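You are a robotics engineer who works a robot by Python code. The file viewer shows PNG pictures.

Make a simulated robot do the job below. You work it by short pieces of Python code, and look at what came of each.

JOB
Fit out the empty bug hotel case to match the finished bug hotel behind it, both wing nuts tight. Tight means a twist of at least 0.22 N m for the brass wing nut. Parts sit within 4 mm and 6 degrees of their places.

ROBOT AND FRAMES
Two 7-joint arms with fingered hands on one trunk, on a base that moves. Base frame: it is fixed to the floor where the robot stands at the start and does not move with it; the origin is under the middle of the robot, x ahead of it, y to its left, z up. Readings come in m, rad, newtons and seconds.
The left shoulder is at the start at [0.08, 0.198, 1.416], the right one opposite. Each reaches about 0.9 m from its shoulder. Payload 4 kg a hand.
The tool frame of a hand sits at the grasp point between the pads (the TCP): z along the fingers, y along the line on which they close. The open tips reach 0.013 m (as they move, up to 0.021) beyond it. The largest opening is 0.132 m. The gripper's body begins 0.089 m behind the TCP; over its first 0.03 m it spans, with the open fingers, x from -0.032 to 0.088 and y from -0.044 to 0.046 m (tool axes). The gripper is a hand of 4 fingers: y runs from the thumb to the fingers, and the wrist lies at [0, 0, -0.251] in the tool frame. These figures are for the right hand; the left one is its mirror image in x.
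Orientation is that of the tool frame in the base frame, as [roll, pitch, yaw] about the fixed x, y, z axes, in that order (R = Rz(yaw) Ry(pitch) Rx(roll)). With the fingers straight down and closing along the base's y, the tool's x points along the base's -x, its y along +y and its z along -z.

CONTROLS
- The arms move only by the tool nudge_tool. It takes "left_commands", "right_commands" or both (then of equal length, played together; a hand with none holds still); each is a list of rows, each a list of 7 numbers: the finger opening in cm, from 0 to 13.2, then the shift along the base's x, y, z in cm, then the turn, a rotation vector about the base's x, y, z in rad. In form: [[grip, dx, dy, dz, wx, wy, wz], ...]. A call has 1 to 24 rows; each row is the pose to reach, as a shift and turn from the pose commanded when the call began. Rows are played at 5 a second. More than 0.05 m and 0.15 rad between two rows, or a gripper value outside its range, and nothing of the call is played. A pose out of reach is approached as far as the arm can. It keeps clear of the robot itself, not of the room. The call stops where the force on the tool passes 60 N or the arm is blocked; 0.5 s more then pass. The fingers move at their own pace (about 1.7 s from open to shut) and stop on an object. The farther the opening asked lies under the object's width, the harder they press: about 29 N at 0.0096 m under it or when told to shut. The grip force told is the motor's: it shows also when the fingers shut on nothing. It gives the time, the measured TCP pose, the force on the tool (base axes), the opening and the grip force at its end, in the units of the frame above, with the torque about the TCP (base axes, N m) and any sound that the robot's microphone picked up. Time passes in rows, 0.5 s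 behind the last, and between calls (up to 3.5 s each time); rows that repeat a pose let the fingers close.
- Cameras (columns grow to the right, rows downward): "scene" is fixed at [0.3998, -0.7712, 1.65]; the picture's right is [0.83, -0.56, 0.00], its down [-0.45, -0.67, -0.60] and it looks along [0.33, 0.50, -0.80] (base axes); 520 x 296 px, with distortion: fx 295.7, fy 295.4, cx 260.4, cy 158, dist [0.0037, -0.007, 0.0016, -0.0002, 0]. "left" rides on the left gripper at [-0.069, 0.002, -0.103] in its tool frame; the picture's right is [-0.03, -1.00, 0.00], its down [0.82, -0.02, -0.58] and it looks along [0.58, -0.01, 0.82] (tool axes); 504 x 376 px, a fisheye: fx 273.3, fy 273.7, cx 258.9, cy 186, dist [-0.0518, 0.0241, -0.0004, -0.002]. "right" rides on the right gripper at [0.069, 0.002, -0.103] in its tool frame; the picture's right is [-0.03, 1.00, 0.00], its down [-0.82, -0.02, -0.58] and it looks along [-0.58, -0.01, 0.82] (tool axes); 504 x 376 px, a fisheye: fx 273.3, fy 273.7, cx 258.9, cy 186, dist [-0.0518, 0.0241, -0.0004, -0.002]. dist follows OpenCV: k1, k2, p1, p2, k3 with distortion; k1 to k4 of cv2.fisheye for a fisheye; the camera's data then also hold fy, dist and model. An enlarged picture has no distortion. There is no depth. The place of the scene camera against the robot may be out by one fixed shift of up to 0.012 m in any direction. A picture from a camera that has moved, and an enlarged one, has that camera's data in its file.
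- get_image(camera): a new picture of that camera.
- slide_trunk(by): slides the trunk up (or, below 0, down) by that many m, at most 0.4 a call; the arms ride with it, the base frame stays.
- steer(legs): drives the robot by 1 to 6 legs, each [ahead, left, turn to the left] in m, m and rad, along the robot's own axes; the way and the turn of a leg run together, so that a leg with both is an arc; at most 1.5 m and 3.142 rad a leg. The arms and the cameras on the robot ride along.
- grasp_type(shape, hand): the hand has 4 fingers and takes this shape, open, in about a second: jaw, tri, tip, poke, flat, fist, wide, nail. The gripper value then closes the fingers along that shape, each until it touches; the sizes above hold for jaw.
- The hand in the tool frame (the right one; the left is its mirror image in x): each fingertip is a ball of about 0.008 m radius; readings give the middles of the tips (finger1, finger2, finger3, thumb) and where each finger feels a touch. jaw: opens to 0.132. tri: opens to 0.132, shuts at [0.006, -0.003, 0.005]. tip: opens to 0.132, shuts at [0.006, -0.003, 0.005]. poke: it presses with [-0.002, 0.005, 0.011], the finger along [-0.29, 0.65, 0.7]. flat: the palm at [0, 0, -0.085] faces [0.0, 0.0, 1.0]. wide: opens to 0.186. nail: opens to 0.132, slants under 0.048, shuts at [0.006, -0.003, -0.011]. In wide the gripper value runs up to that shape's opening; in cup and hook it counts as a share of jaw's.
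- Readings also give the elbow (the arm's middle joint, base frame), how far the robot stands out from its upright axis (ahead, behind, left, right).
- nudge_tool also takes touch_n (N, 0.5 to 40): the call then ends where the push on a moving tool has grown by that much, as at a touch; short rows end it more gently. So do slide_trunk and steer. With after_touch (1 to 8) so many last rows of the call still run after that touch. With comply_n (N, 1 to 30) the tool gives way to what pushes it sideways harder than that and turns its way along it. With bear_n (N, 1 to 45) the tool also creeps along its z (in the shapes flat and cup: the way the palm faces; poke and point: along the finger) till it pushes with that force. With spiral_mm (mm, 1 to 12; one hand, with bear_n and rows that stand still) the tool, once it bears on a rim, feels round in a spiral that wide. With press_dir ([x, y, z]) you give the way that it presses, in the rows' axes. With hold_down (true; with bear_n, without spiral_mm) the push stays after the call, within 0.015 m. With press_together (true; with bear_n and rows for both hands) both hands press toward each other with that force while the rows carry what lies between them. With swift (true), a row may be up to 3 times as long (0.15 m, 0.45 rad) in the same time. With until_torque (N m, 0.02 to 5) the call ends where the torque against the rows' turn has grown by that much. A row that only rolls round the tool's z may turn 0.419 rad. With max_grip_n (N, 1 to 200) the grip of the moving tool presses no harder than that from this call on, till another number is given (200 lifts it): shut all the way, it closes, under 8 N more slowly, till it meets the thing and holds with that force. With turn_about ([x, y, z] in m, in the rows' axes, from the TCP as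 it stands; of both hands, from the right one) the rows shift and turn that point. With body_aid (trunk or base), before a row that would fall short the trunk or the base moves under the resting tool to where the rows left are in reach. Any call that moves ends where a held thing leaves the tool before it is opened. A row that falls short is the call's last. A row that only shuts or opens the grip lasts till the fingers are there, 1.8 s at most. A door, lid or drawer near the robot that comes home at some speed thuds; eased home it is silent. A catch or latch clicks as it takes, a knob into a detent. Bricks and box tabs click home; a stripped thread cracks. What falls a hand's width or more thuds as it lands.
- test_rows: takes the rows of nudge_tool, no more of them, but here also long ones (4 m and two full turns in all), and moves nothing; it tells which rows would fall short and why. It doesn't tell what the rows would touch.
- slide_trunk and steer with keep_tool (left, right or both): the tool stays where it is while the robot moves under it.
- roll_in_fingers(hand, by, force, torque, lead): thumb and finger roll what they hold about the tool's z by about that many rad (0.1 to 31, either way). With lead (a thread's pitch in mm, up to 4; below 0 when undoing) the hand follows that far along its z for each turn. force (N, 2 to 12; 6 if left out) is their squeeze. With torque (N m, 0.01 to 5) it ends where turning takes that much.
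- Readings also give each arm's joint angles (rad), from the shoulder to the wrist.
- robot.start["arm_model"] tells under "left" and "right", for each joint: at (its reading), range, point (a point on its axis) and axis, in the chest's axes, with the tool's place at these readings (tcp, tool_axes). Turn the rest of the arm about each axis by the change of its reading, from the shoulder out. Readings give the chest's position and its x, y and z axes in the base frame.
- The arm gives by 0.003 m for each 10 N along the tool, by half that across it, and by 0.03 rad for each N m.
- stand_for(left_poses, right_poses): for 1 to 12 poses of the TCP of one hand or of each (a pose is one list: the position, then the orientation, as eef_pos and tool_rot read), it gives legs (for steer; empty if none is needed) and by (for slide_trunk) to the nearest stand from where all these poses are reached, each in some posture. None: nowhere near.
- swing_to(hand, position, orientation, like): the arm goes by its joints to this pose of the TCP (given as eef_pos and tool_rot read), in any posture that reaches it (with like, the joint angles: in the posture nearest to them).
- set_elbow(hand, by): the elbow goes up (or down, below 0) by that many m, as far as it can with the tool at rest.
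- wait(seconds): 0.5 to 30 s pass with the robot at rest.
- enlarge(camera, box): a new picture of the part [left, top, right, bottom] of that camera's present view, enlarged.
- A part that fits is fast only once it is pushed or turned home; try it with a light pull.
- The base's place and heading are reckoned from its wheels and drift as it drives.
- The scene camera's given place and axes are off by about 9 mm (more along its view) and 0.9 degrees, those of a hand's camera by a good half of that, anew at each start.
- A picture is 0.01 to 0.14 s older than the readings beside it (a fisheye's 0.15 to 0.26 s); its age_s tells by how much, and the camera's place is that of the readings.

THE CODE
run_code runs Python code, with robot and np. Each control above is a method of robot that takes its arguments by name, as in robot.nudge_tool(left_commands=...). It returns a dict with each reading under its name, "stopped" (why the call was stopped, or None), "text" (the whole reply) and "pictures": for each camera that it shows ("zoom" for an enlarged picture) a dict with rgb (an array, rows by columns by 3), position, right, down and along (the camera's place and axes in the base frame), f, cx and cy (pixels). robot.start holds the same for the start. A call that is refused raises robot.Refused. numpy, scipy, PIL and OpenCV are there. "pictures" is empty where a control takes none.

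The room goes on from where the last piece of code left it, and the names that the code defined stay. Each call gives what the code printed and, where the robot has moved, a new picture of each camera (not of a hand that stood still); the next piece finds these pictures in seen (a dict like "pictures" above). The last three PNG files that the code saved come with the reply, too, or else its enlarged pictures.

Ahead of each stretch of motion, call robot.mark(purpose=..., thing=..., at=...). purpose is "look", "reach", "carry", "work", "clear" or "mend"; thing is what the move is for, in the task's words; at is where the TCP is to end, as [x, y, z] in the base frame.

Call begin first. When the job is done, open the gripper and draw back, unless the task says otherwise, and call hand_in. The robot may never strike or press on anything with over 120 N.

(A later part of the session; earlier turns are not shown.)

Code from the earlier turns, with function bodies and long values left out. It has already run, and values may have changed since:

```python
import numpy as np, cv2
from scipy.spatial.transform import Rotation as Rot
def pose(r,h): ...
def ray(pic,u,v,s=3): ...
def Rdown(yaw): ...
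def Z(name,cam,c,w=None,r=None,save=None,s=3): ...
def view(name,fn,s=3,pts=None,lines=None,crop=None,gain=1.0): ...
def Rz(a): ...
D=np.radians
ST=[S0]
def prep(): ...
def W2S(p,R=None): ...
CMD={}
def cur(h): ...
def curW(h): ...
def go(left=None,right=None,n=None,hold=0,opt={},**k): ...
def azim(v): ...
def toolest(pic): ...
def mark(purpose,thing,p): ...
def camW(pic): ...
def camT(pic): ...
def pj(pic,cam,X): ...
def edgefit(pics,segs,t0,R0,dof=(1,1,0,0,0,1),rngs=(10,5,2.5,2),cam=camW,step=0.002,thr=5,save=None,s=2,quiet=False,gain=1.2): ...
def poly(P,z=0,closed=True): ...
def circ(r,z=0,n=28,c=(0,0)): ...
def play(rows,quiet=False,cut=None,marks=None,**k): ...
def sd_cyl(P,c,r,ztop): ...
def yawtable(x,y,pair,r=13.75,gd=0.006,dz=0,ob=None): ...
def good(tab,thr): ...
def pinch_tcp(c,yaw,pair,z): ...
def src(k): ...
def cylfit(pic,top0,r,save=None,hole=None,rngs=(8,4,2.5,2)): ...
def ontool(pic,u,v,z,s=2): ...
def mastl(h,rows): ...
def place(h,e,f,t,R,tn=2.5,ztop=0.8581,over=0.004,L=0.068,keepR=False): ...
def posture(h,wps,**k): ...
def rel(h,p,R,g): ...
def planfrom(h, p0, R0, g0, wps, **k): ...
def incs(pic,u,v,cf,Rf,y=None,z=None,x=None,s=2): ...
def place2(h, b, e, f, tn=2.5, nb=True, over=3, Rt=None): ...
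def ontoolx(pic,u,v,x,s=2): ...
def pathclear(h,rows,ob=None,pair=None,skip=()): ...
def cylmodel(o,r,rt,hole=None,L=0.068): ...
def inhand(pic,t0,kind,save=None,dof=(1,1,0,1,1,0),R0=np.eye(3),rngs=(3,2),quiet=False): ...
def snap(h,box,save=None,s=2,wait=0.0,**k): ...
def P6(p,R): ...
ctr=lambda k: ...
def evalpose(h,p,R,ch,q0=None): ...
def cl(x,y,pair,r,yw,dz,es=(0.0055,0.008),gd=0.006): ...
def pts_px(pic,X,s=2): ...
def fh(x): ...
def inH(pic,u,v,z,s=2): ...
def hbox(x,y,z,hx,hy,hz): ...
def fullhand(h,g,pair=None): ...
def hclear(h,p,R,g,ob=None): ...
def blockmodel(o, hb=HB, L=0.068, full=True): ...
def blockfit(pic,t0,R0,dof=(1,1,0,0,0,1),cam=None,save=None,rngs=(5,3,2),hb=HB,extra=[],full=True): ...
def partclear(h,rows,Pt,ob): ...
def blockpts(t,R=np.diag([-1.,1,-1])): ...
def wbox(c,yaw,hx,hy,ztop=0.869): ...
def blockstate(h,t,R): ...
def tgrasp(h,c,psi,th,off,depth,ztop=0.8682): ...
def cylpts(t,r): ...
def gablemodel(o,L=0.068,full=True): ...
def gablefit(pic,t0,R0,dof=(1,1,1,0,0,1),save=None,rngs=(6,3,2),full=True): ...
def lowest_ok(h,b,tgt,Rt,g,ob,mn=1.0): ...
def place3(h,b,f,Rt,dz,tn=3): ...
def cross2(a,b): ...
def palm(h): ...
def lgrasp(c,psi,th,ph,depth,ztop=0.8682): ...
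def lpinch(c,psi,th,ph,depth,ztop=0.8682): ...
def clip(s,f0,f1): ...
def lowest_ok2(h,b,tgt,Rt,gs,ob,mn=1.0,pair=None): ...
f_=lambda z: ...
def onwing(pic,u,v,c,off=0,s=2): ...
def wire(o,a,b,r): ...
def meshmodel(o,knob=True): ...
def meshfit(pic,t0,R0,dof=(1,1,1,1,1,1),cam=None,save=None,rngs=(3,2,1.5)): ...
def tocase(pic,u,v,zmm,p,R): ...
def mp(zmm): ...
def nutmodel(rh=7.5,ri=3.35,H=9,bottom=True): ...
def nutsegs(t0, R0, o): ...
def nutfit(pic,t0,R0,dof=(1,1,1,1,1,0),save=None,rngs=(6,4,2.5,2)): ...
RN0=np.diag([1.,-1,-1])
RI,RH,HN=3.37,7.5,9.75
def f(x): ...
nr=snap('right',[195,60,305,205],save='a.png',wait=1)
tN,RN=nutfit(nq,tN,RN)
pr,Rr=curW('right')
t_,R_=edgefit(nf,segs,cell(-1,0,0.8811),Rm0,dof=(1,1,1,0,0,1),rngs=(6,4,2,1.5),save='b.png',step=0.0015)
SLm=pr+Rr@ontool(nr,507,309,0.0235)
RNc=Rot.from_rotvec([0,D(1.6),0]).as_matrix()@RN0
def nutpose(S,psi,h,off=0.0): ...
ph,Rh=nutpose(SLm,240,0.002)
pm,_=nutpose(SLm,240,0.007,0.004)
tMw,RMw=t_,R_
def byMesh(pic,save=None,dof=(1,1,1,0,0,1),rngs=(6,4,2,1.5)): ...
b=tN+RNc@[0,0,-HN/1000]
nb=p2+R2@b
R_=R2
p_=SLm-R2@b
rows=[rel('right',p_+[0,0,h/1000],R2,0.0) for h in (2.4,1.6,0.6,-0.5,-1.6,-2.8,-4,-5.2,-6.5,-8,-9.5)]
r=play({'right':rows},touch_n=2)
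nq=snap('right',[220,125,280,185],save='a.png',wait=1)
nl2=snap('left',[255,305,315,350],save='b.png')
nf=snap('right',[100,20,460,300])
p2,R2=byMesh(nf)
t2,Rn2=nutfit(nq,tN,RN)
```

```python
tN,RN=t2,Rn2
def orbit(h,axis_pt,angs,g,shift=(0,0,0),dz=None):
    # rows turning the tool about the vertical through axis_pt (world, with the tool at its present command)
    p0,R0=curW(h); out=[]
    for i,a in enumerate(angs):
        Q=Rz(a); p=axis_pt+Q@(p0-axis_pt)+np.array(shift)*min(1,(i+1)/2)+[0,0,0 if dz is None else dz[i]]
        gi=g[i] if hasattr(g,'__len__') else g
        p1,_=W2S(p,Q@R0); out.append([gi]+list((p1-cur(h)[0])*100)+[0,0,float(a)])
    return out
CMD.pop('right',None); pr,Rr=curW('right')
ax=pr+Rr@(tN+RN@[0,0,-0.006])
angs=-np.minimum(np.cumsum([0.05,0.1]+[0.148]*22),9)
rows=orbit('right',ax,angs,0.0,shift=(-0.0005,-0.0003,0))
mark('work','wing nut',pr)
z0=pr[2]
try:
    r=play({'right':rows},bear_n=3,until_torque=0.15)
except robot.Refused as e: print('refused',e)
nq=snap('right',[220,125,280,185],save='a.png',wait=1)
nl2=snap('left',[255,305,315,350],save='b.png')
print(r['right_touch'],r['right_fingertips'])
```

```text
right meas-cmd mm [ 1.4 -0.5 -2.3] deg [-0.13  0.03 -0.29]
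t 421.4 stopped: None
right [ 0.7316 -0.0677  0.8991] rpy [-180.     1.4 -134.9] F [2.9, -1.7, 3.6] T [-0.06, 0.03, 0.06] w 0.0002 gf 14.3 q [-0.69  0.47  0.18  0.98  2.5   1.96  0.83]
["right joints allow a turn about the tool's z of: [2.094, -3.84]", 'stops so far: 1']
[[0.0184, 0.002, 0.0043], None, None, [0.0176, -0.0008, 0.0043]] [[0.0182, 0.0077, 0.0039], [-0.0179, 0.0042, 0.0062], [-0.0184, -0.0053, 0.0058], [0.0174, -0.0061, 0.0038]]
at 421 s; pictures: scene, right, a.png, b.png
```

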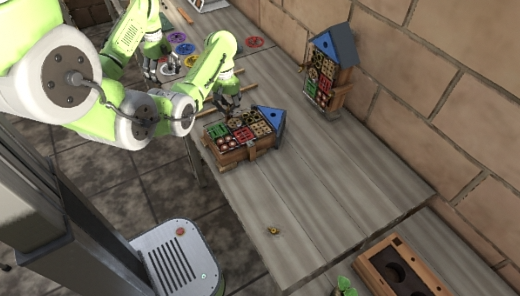

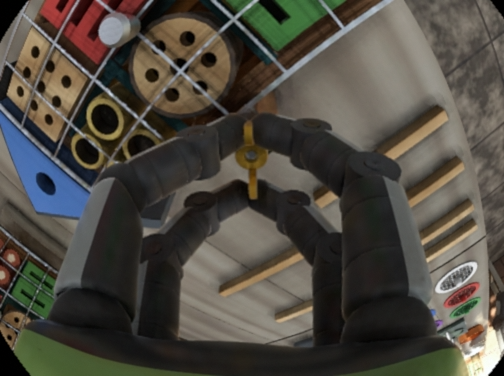

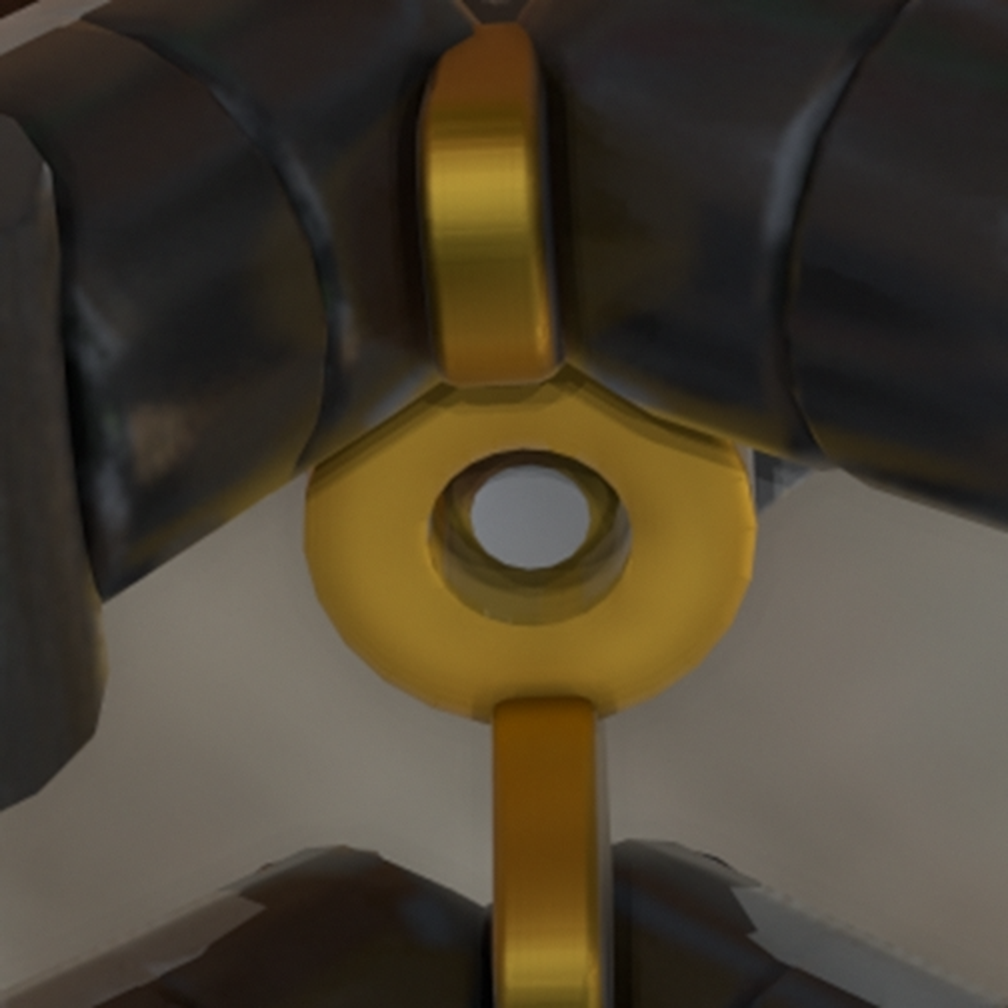

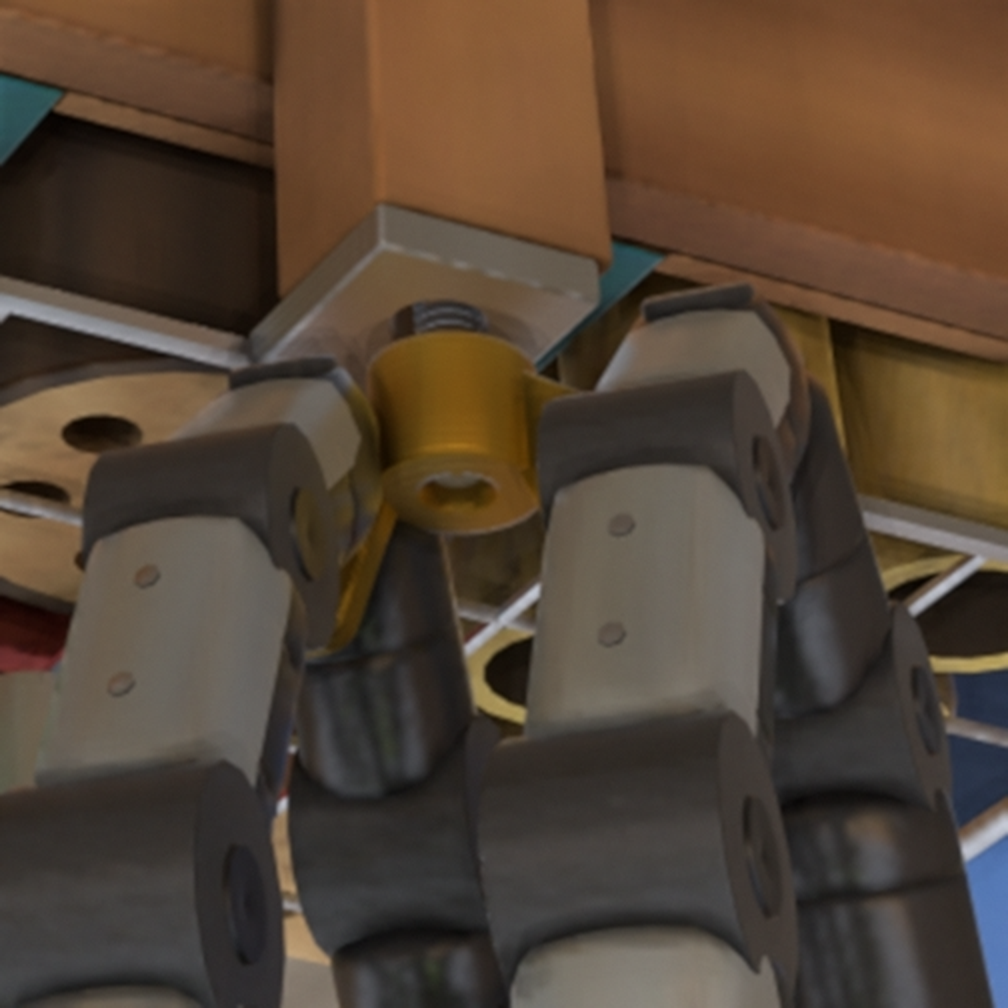

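```python
def nutfit2(pic,t0,R0=RN0,dof=(1,1,1,0,0,0),save=None,rngs=(10,6,3,2),arcs=((75,160),(-160,-75))):
    o=camT(pic)[0]; v=R0.T@(o-t0); a0=np.arctan2(v[1],v[0])
    arc=lambda r,z,a,b,n=8: poly([(r*np.cos(a0+x),r*np.sin(a0+x)) for x in np.linspace(a,b,n)],z,closed=False)
    sg=circ(RI,0,24)
    for a,b in arcs: sg+=arc(RH,0,D(a),D(b))
    return edgefit(pic,sg,t0,R0,dof=dof,rngs=rngs,cam=camT,save=save,step=0.0003)[0]
tq=nutfit2(nq,ontool(nq,530,537,0.0025),RNc); print(tq*1000)
wa=ontool(nq,548,950,-0.008)-ontool(nq,478,200,-0.008); wang=np.arctan2(-wa[1],-wa[0]); print('wing angle in tool',np.degrees(wang))
CMD.pop('right',None); pr,Rr=curW('right')
hub=pr+Rr@tq; print(hub)
wdir=Rr@[np.cos(wang),np.sin(wang),0]; psi=azim(-wdir); print(np.degrees(psi),np.degrees(azim(-Rr[:,0])))
def rollrows(h,p,R,angs,g,dz=0.0):
    # pure rolls about the tool's own z (positive = clockwise from above), at world pose p,R
    p0,R0=cur(h); p1,R1=W2S(p,R); out=[]; prev=None
    for i,a in enumerate(angs):
        rv=Rot.from_matrix(R1@Rz(a)@R0.T).as_rotvec(); n=np.linalg.norm(rv)
        if n>1e-6:
            ref=Rot.from_matrix(R1@R0.T).as_rotvec()+R1[:,2]*a; alt=rv*(n-2*np.pi)/n
            if np.linalg.norm(alt-ref)<np.linalg.norm(rv-ref): rv=alt
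        d=dz[i] if hasattr(dz,'__len__') else dz
        out.append([float(g[i] if hasattr(g,'__len__') else g)]+[float(x) for x in (p1-p0+[0,0,d])*100]+[float(x) for x in rv])
    return out
def ramp(total,vmax=0.41):
    s=np.sign(total); T=abs(total); n=int(np.ceil(T/vmax+1)); w=np.ones(n); w[0]=w[-1]=0.5
    return s*np.cumsum(w)/w.sum()*T
pc=hub+[0,0,0.0097]; Rc=Rdown(psi)
rows=[[2.8,0,0,0,0,0,0]]+[rel('right',pc,Rc,2.8)]+rollrows('right',pc,Rc,ramp(-np.pi),2.8)
print(np.round(rows,3))
mark('work','wing nut',pc)
try:
    r=play({'right':rows})
    nq=snap('right',[205,105,295,215],save='a.png',wait=1)
    nl2=snap('left',[255,305,315,350],save='b.png')
except robot.Refused as e: print('refused',e)
```

```text
fit ['r172'] shift mm [ 0.24 -0.01 -0.51] deg [0. 0. 0.] inl 118 / 118 / 118 rms 0.43
[5.6439 1.069  1.9907]
wing angle in tool -2.4869338505558014
[ 0.7276 -0.0729  0.897 ]
47.21468641069765 44.72703902260652
[[ 2.8    0.     0.     0.     0.     0.     0.   ]
 [ 2.8   -0.47  -0.321  0.757 -0.017  0.017  0.043]
 [ 2.8   -0.47  -0.321  0.757 -0.019  0.015  0.24 ]
 [ 2.8   -0.47  -0.321  0.757 -0.022  0.012  0.632]
 [ 2.8   -0.47  -0.321  0.757 -0.024  0.007  1.025]
 [ 2.8   -0.47  -0.321  0.757 -0.026  0.003  1.418]
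 [ 2.8   -0.47  -0.321  0.757 -0.027 -0.003  1.81 ]
 [ 2.8   -0.47  -0.321  0.757 -0.028 -0.009  2.203]
 [ 2.8   -0.47  -0.321  0.757 -0.029 -0.015  2.596]
 [ 2.8   -0.47  -0.321  0.757 -0.028 -0.023  2.988]
 [ 2.8   -0.47  -0.321  0.757 -0.027 -0.027  3.185]]
right meas-cmd mm [-2.6 -0.2 -1.1] deg [-0.31  0.    0.57]
t 425.5 stopped: None
right [ 0.7243 -0.0711  0.9056] rpy [179.8   0.2  48.2] F [-0.7, 0.2, -0.2] T [0.02, 0.02, 0.02] w 0.0285 gf 0.0 q [-0.7   0.36  0.47  0.77  2.5   1.95 -2.35]
["right joints allow a turn about the tool's z of: [5.411, -0.698]", 'stops so far: 1']
at 426 s; pictures: scene, right, a.png, b.png
```

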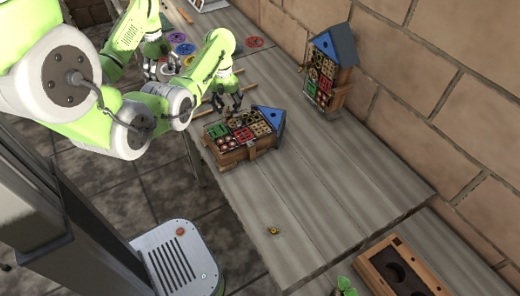

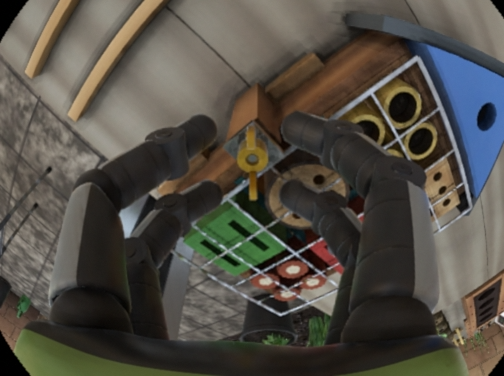

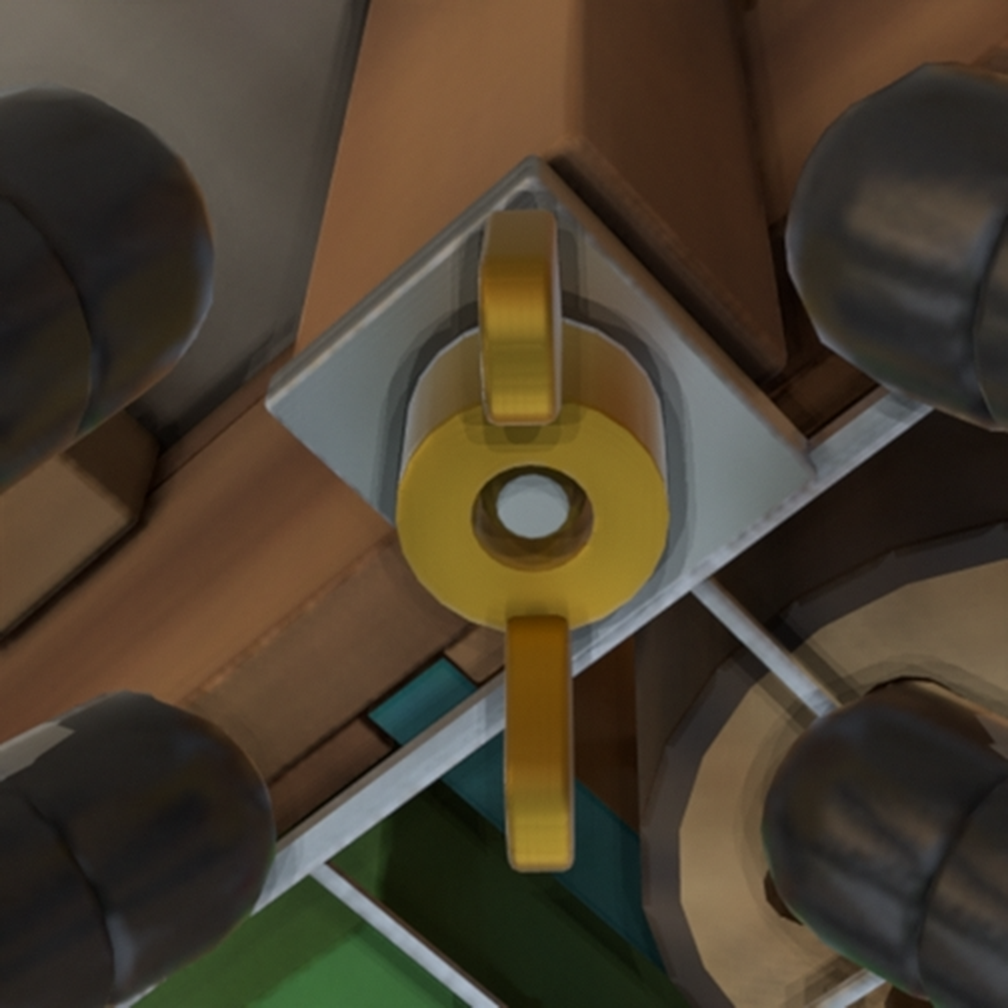

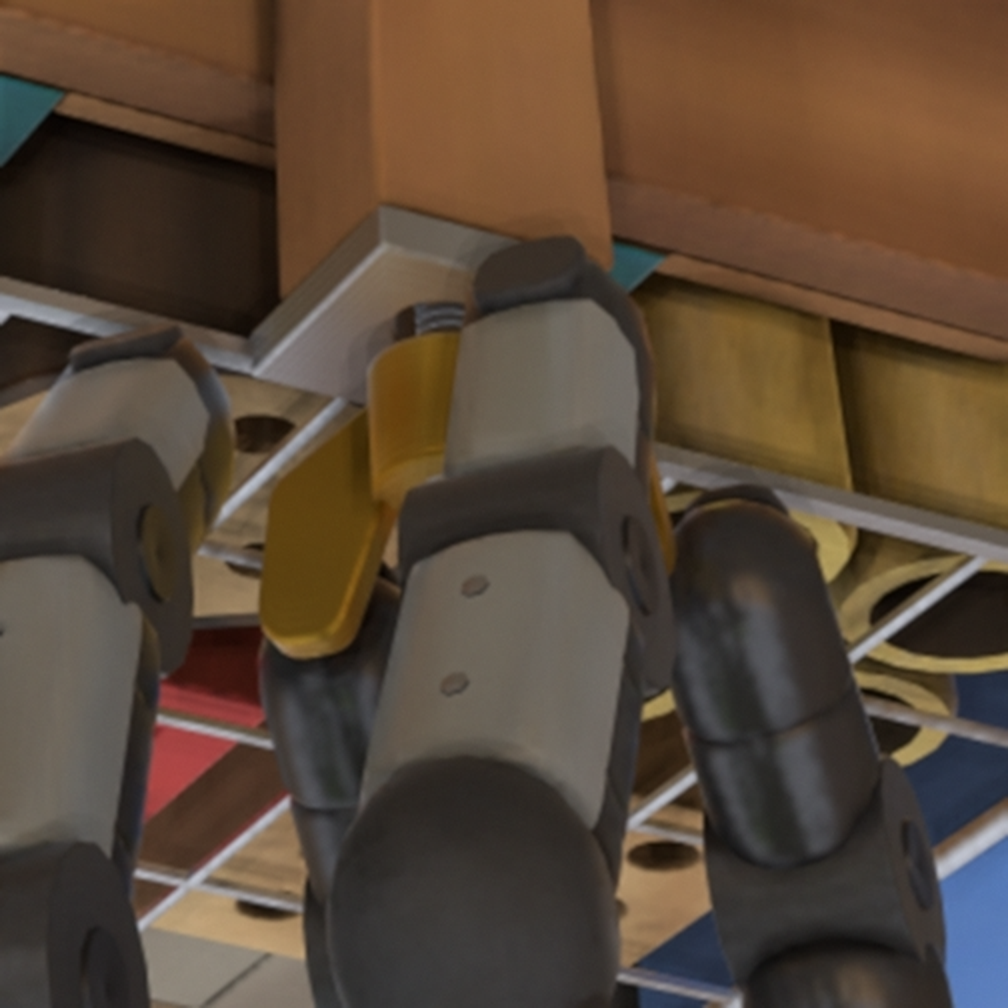

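```python
tq=nutfit2(nq,ontool(nq,533,517,0.009),arcs=((40,160),(-160,-40))); print(tq*1000)
wa=ontool(nq,541,850,-0.002)-ontool(nq,517,300,-0.002); wang=np.arctan2(-wa[1],-wa[0]); print('wing angle',np.degrees(wang))
# wing outline from the left camera
o,d=ray(nl2,459,488,2); top=o+d*((SLm-o)@d)/(d@d); print(top,SLm)   # hub top centre as the left camera sees it
wd=Rz(psi)@[1,0,0]; nn=np.cross(wd,[0,0,1]); nn*=np.sign(nn@(o-top))
for u,v in[(368,412),(275,480),(268,510),(262,620),(275,642),(315,630),(345,600),(380,510)]:
    o,d=ray(nl2,u,v,2); P=o+d*((top+nn*0.002-o)@nn)/(d@nn); print((u,v),round((P-top)@wd*1000,1),round((P-top)[2]*1000+HN,1))
print(ST[0]['right_fingertips'])
```

```text
fit ['r174'] shift mm [ 0.83 -0.01 -1.66] deg [0. 0. 0.] inl 137 / 145 / 146 rms 0.28
[0.8841 1.212  7.3383]
wing angle -0.1931266837869233
[ 0.728  -0.0722  0.8951] [ 0.7263 -0.0728  0.8946]
(368, 412) -7.3 3.0
(275, 480) -16.3 7.0
(268, 510) -17.0 9.4
(262, 620) -17.8 18.0
(275, 642) -16.6 19.9
(315, 630) -12.9 19.6
(345, 600) -10.1 17.7
(380, 510) -6.6 11.2
[[0.0174, 0.0231, 0.0048], [-0.0182, 0.0222, 0.0056], [-0.0175, -0.0219, 0.0056], [0.017, -0.0213, 0.0045]]
at 426 s; pictures: none, as the robot has not moved
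```

```python
pr,Rr=curW('right')
pc=pr+Rr@[tq[0],tq[1],0]+[0,0,0.002]; Rc=Rr
rows=[rel('right',pc,Rc,2.8),rel('right',pc,Rc,0.0),rel('right',pc,Rc,0.0)]
r=play({'right':rows},max_grip_n=25)
nq=snap('right',[205,105,295,215],save='a.png',wait=1)
nl2=snap('left',[255,305,315,350],save='b.png')
print(r['right_touch'],r['right_fingertips'])
```

```text
right meas-cmd mm [-1.9  2.2 -1.1] deg [-0.3  -0.08  0.34]
t 427.6 stopped: None
right [ 0.7265 -0.0689  0.9076] rpy [179.7   0.2  48. ] F [1.1, 2.0, 0.1] T [-0.05, 0.03, 0.02] w 0.0 gf 25.2 q [-0.69  0.37  0.46  0.76  2.5   1.95 -2.35]
["right joints allow a turn about the tool's z of: [5.411, -0.698]", 'stops so far: 1']
[[0.0165, 0.002, 0.004], [-0.018, 0.0012, 0.0044], [-0.0186, -0.0022, 0.0049], [0.0175, -0.0013, 0.0034]] [[0.018, 0.0067, 0.0044], [-0.0178, 0.0054, 0.0047], [-0.0177, -0.0064, 0.005], [0.018, -0.0063, 0.0035]]
at 428 s; pictures: scene, right, a.png, b.png
```

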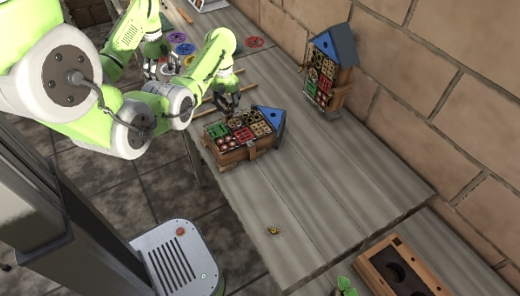

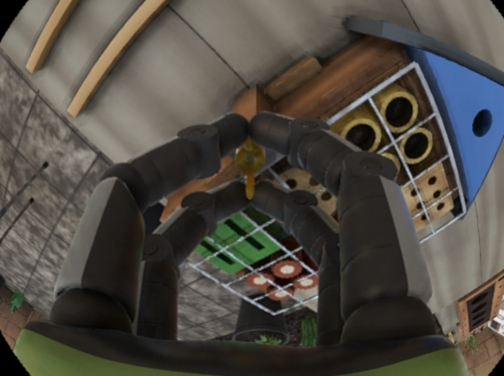

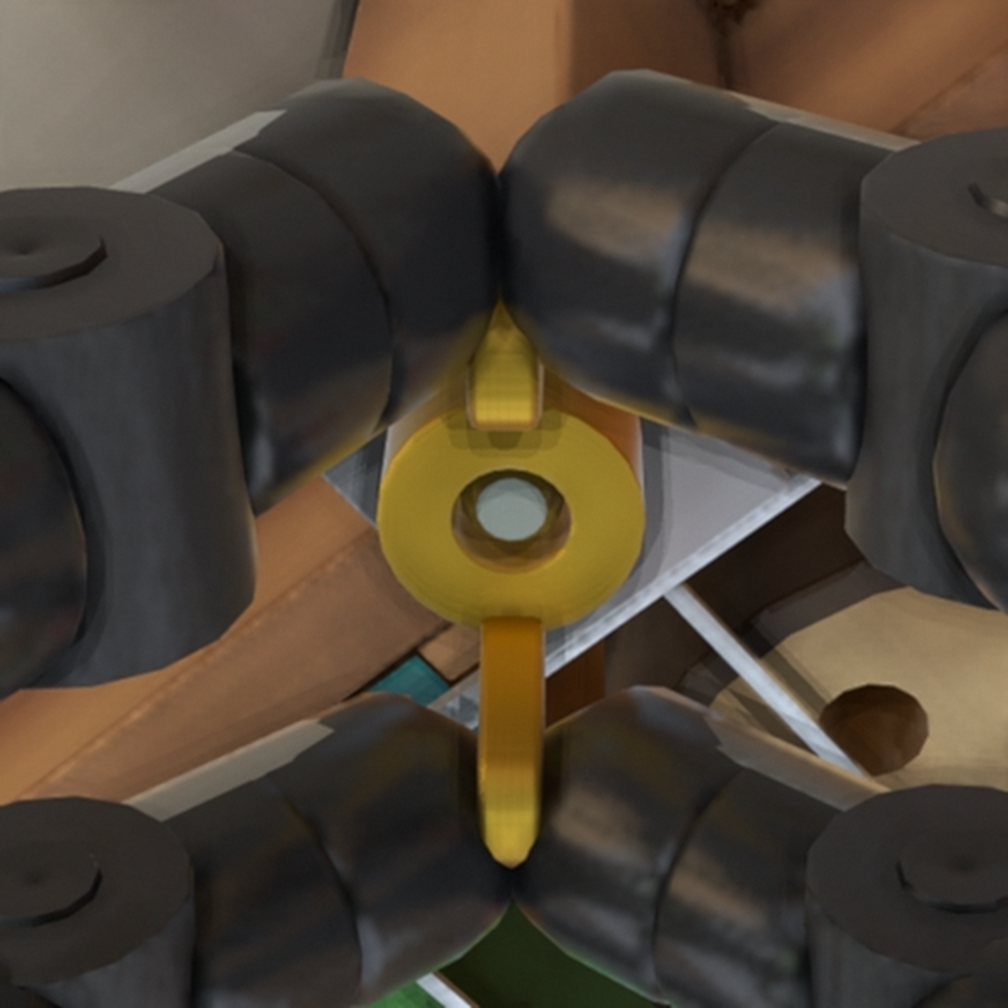

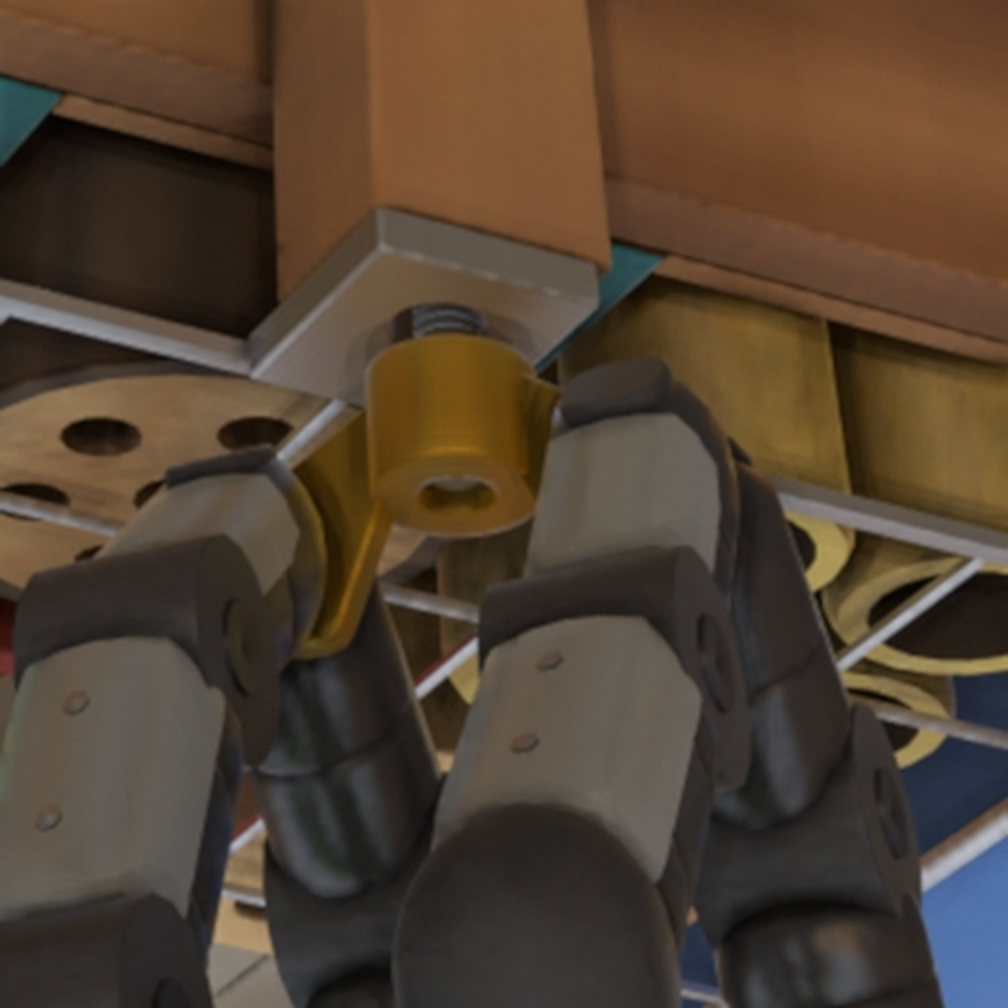

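```python
pc,Rc=curW('right')
a=ramp(5.15); mark('work','wing nut',pc-[0,0,0.001])
r=play({'right':rollrows('right',pc,Rc,a,0.0,dz=-a/(2*np.pi)*0.00125)},until_torque=0.15)
nq=snap('right',[205,105,295,215],save='a.png',wait=1)
nl2=snap('left',[255,305,315,350],save='b.png')
print(r['right_touch'],r['right_fingertips'])
```

```text
right meas-cmd mm [-1.9  2.1 -1.6] deg [-0.15 -0.09  0.45]
t 430.8 stopped: None
right [ 0.7265 -0.069   0.906 ] rpy [-180.     0.2  113. ] F [-2.5, 2.6, -0.3] T [-0.02, -0.01, 0.02] w 0.0 gf 25.3 q [-0.69  0.51  0.1   1.05  2.46  2.04  2.75]
["right joints allow a turn about the tool's z of: [0.175, -5.76]", 'stops so far: 1']
[[0.0169, 0.0018, 0.0041], [-0.0172, 0.0013, 0.0043], [-0.0178, -0.0022, 0.0048], [0.0183, -0.0021, 0.0037]] [[0.0182, 0.0058, 0.0053], [-0.0178, 0.0054, 0.0047], [-0.0177, -0.0064, 0.005], [0.0192, -0.0066, 0.0043]]
at 431 s; pictures: scene, right, a.png, b.png
```

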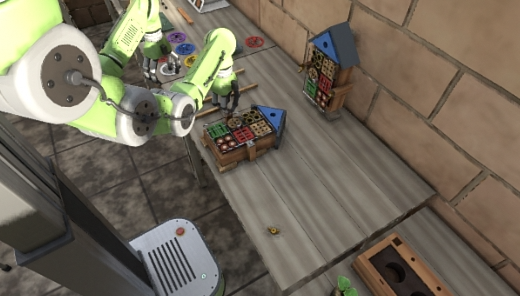

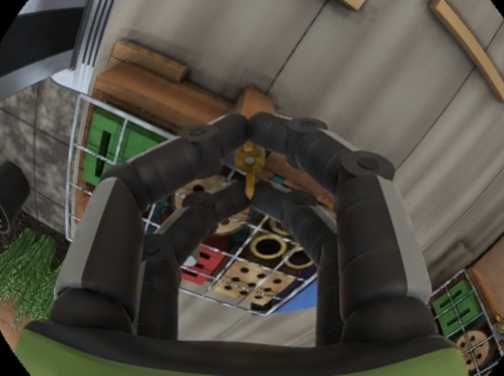

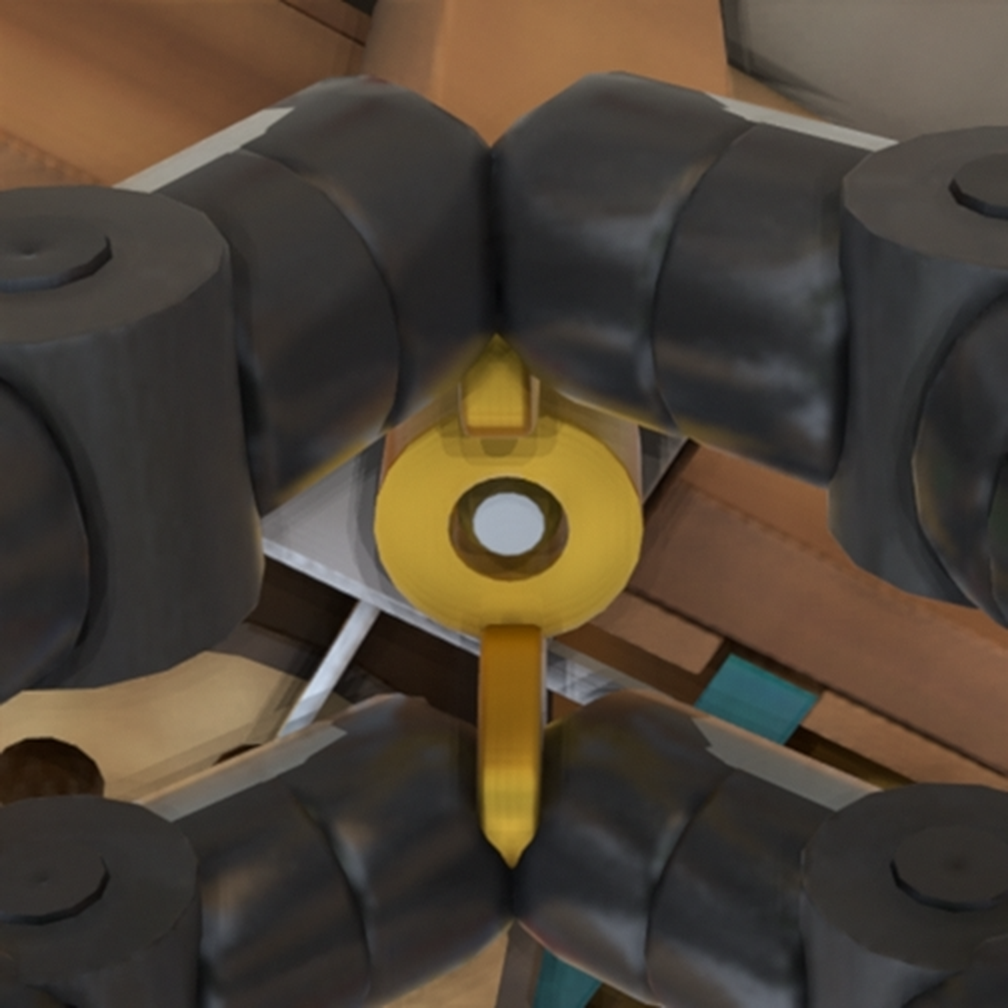

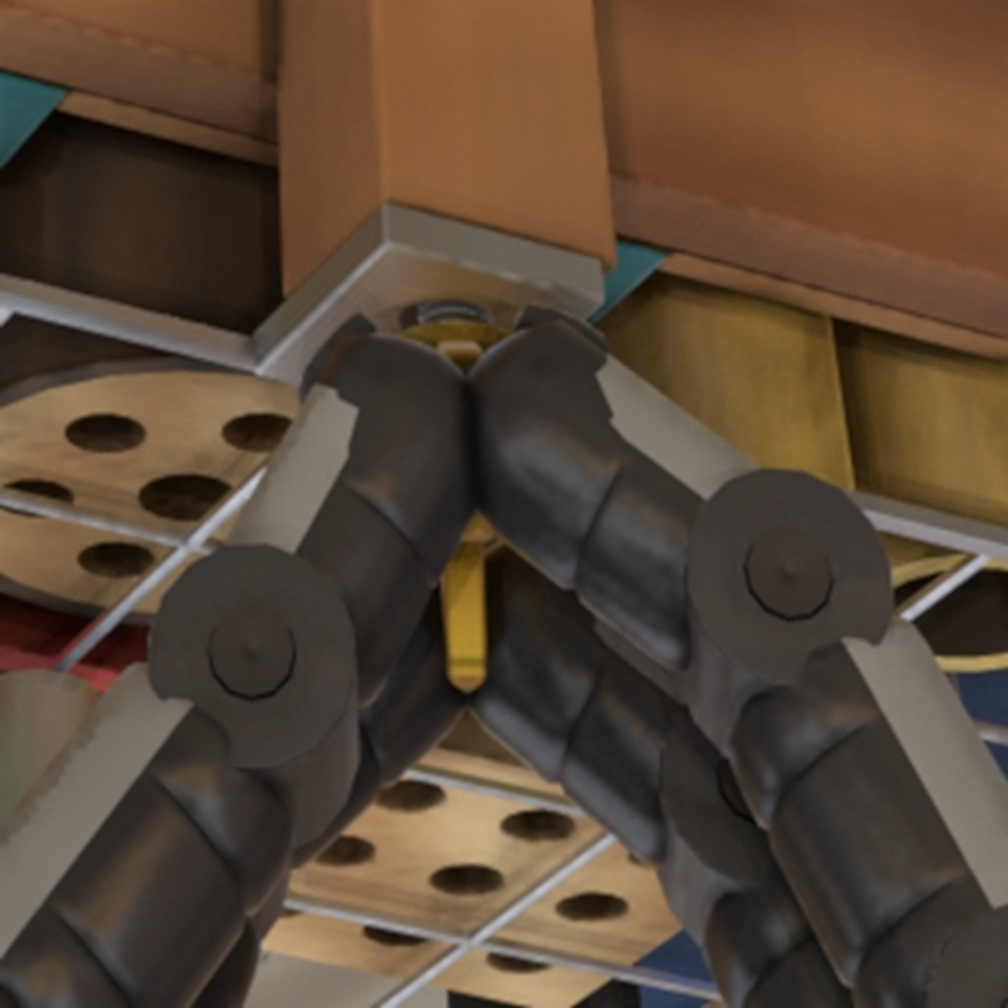

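```python
PITCH=0.0012
def back(ang=np.pi,shift=(0,0,0),g=2.8):
    p,R=curW('right'); p=p+np.array(shift)
    rows=[[g,0,0,0,0,0,0]]+([rel('right',p,R,g)] if np.linalg.norm(shift)>0.0008 else [])+rollrows('right',p,R,ramp(-ang),g)
    rows+=[[0.0]+rows[-1][1:]]
    return play({'right':rows},quiet=True)
def fwd(ang=np.pi,vmax=0.41,tq=0.12):
    p,R=curW('right'); a=ramp(ang,vmax)
    r=play({'right':rollrows('right',p,R,a,0.0,dz=-a/(2*np.pi)*PITCH)},quiet=True,until_torque=tq)
    print('t',r['clock'],'psi',round(np.degrees(azim(-pose(r,'right')[1][:,0])),1),'z',r['right_eef_pos'][2],'F',r['right_force'],'T',r['right_wrist_torque'],'gf',r['right_gripper_force'],'touch',[x is not None for x in (r.get('right_touch') or [])],r['stopped'])
    return r
mark('work','wing nut',curW('right')[0]-[0,0,0.0024])
for i in range(4):
    r=back(shift=(-0.0001,0.0004,0) if i==0 else (0,0,0))
    print(' closed: F',r['right_force'],'T',r['right_wrist_torque'],'gf',r['right_gripper_force'],[x is not None for x in (r.get('right_touch') or [])])
    if r['stopped'] or sum(x is not None for x in (r.get('right_touch') or []))<3: break
    r=fwd()
    if r['stopped']: break
nq=snap('right',[205,105,295,215],save='a.png',wait=1)
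nl2=snap('left',[255,305,315,350],save='b.png')
```

```text
closed: F [-1.4, 0.6, 0.4] T [-0.01, 0.03, -0.04] gf 25.3 [True, True, True, True]
t 438.2 psi -67.1 z 0.905 F [-0.3, -3.1, 0.3] T [0.06, 0.0, 0.05] gf 25.3 touch [True, True, True, True] None
 closed: F [0.8, 2.1, -0.2] T [0.05, 0.0, -0.03] gf 25.3 [True, True, True, True]
t 446.1 psi -67.1 z 0.9054 F [-2.6, -0.2, -0.3] T [-0.03, 0.0, 0.03] gf 25.1 touch [True, True, True, True] None
 closed: F [-1.1, -0.4, -0.1] T [0.03, 0.0, -0.01] gf 24.7 [True, True, True, True]
t 453.4 psi -67.1 z 0.9044 F [-1.9, 0.4, -0.7] T [-0.02, -0.02, 0.04] gf 25.8 touch [True, True, True, True] None
 closed: F [0.4, 1.2, -1.5] T [0.0, 0.01, 0.05] gf 25.4 [True, True, True, True]
t 460.6 psi -67.4 z 0.9045 F [-1.4, -0.1, -0.7] T [-0.02, -0.02, -0.02] gf 25.2 touch [True, True, True, True] None
at 461 s; pictures: scene, a.png, b.png
```

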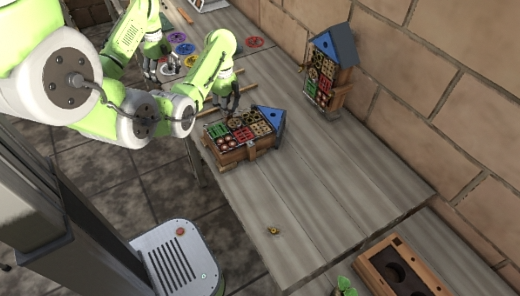

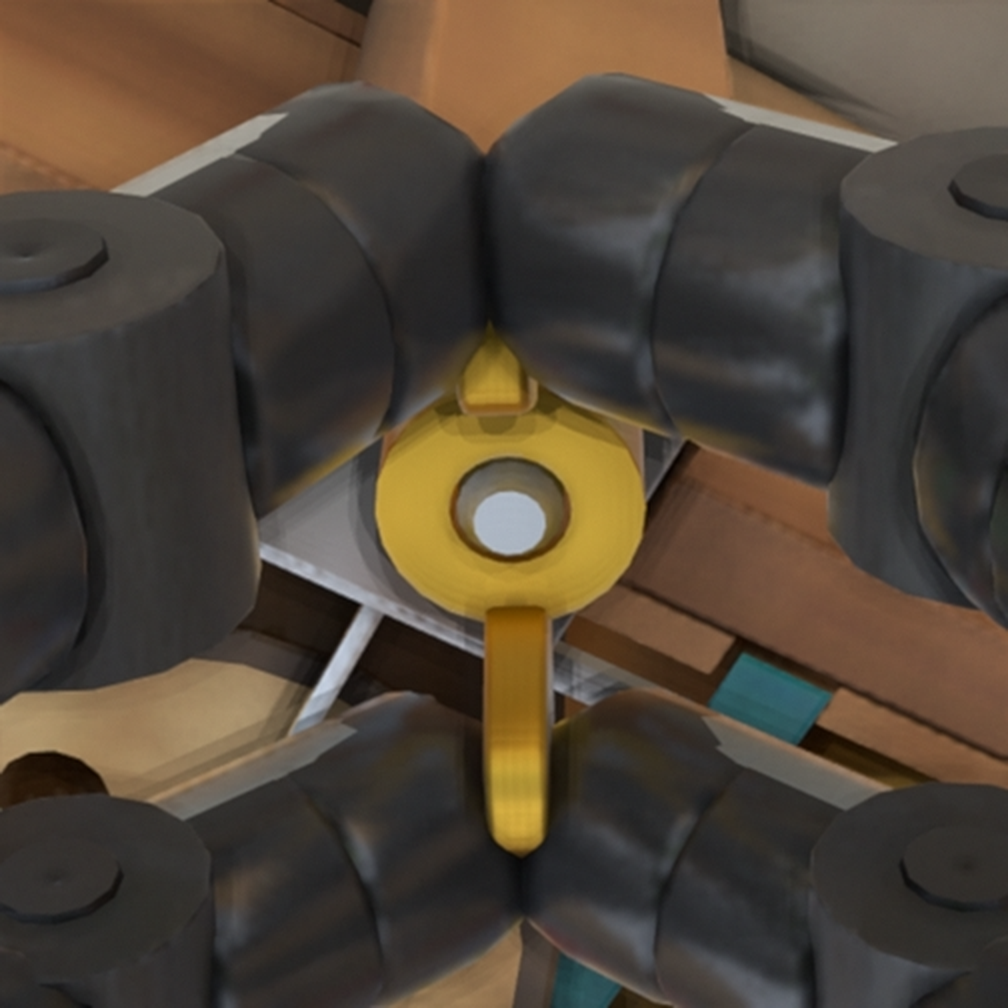

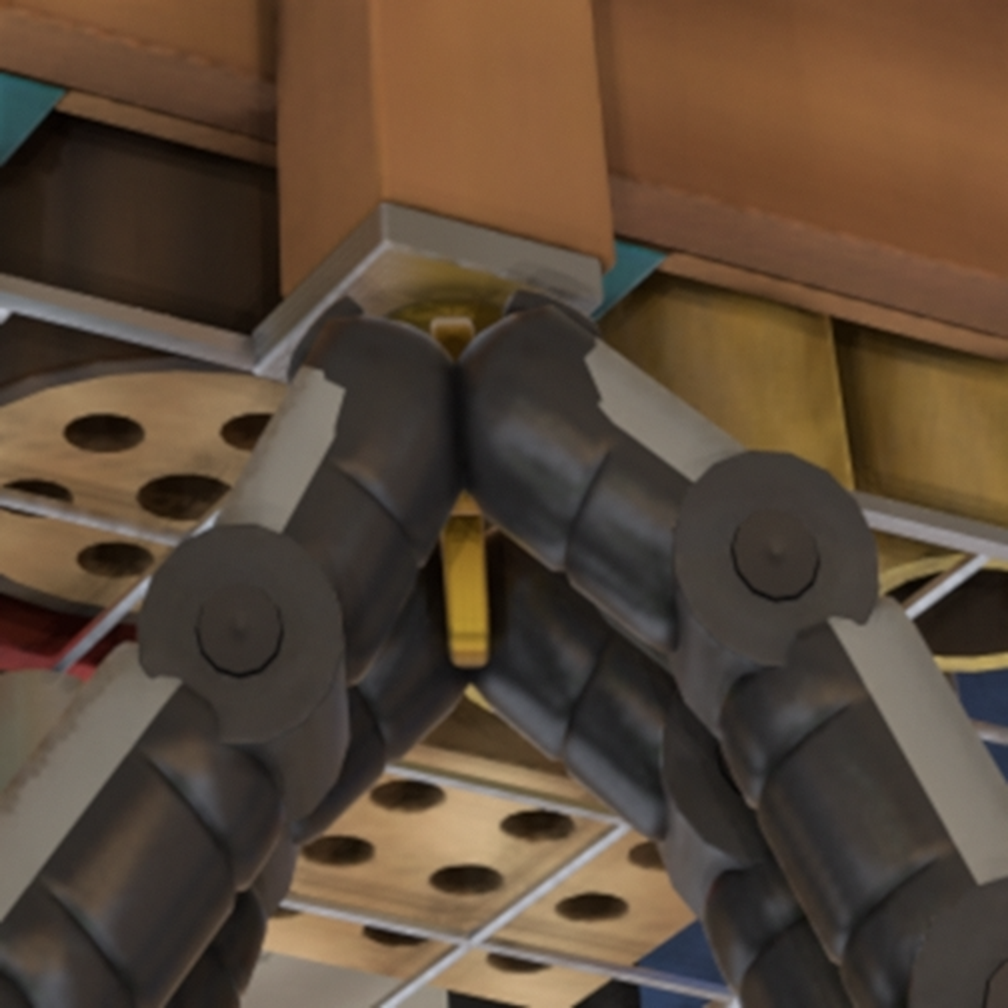

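```python
mark('work','wing nut',curW('right')[0]-[0,0,0.002])
for i,vm in enumerate((0.3,0.16,0.14)):
    r=back(shift=(0,0,-0.0007) if i==0 else (0,0,0))
    print(' closed: F',r['right_force'],'T',r['right_wrist_torque'],'gf',r['right_gripper_force'],[x is not None for x in (r.get('right_touch') or [])])
    if r['stopped'] or sum(x is not None for x in (r.get('right_touch') or []))<3: break
    r=fwd(vmax=vm,tq=0.12)
    if r['stopped'] or abs(r['right_wrist_torque'][2])>0.1: break
nq=snap('right',[205,105,295,215],save='a.png',wait=1)
nl2=snap('left',[255,305,315,350],save='b.png')
print(r['text'])
```

```text
closed: F [-0.5, -0.1, -0.1] T [-0.07, 0.0, 0.01] gf 24.5 [True, True, True, True]
t 468.9 psi -67.0 z 0.9032 F [-2.8, -1.5, -0.4] T [0.06, -0.01, 0.07] gf 25.1 touch [True, True, True, True] None
 closed: F [2.2, 0.6, -0.1] T [0.0, -0.02, 0.01] gf 25.0 [True, True, True, True]
stopped in row 14 (right hand): the torque grew by the amount asked; the commanded pose is now the measured one
t 477.4 psi -0.4 z 0.9021 F [0.0, -3.0, 0.7] T [-0.04, 0.0, -0.01] gf 24.7 touch [True, True, True, True] stopped in row 14 (right hand): the torque grew by the amount asked; the commanded pose is now the measured one
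clock: 477.4
left_eef_pos: [0.5999, 0.1716, 0.9471]
left_tool_rot: [3.131, 0.004, -1.212]
left_force: [-0.1, -0.1, 0.2]
left_wrist_torque: [-0.01, -0.03, -0.02]
left_gripper_width: 0.0694
left_gripper_force: 0.1
left_shape: jaw
left_fingertips: [[-0.0178, 0.0437, 0.0046], [0.0179, 0.0432, 0.0048], [0.0181, -0.0431, 0.005], [-0.0175, -0.0431, 0.0053]]
left_joint angles: [0.569, -0.365, 0.675, 1.635, 2.11, 2.552, -1.239]
left_elbow: [0.3496, 0.0057, 1.1199]
right_eef_pos: [0.727, -0.0701, 0.9021]
right_tool_rot: [-3.135, -0.006, 3.134]
right_force: [0.0, -3.0, 0.7]
right_wrist_torque: [-0.04, 0.0, -0.01]
right_gripper_width: 0.0001
right_gripper_force: 24.7
right_shape: jaw
right_fingertips: [[0.0184, 0.0077, 0.0042], [-0.0184, 0.0069, 0.0047], [-0.0174, -0.0049, 0.005], [0.0191, -0.0062, 0.0048]]
right_touch: [[0.0181, 0.0022, 0.0035], [-0.0168, 0.0029, 0.0042], [-0.0177, -0.0007, 0.005], [0.0196, -0.0015, 0.0048]]
right_joint angles: [-0.691, 0.471, 0.204, 0.965, 2.47, 2.018, 1.599]
right_elbow: [0.4911, -0.2658, 1.1691]
right joints allow a turn about the tool's z of: [1.396, -4.712]
trunk travel left (down, up): [-0.837, 0.003]
robot x, y, heading: [0.246, -0.2033, 0.006]
stands out: [0.533, 0.275, 0.464, 0.292]
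chest position: [0.2508, -0.2018, 1.4268]
chest axes: [[1.0, 0.0031, -0.0022], [-0.0031, 1.0, -0.0009], [0.0022, 0.0009, 1.0]]
stops so far: 1
stopped in row 14 (right hand): the torque grew by the amount asked; the commanded pose is now the measured one
at 477 s; pictures: scene, right, a.png, b.png
```

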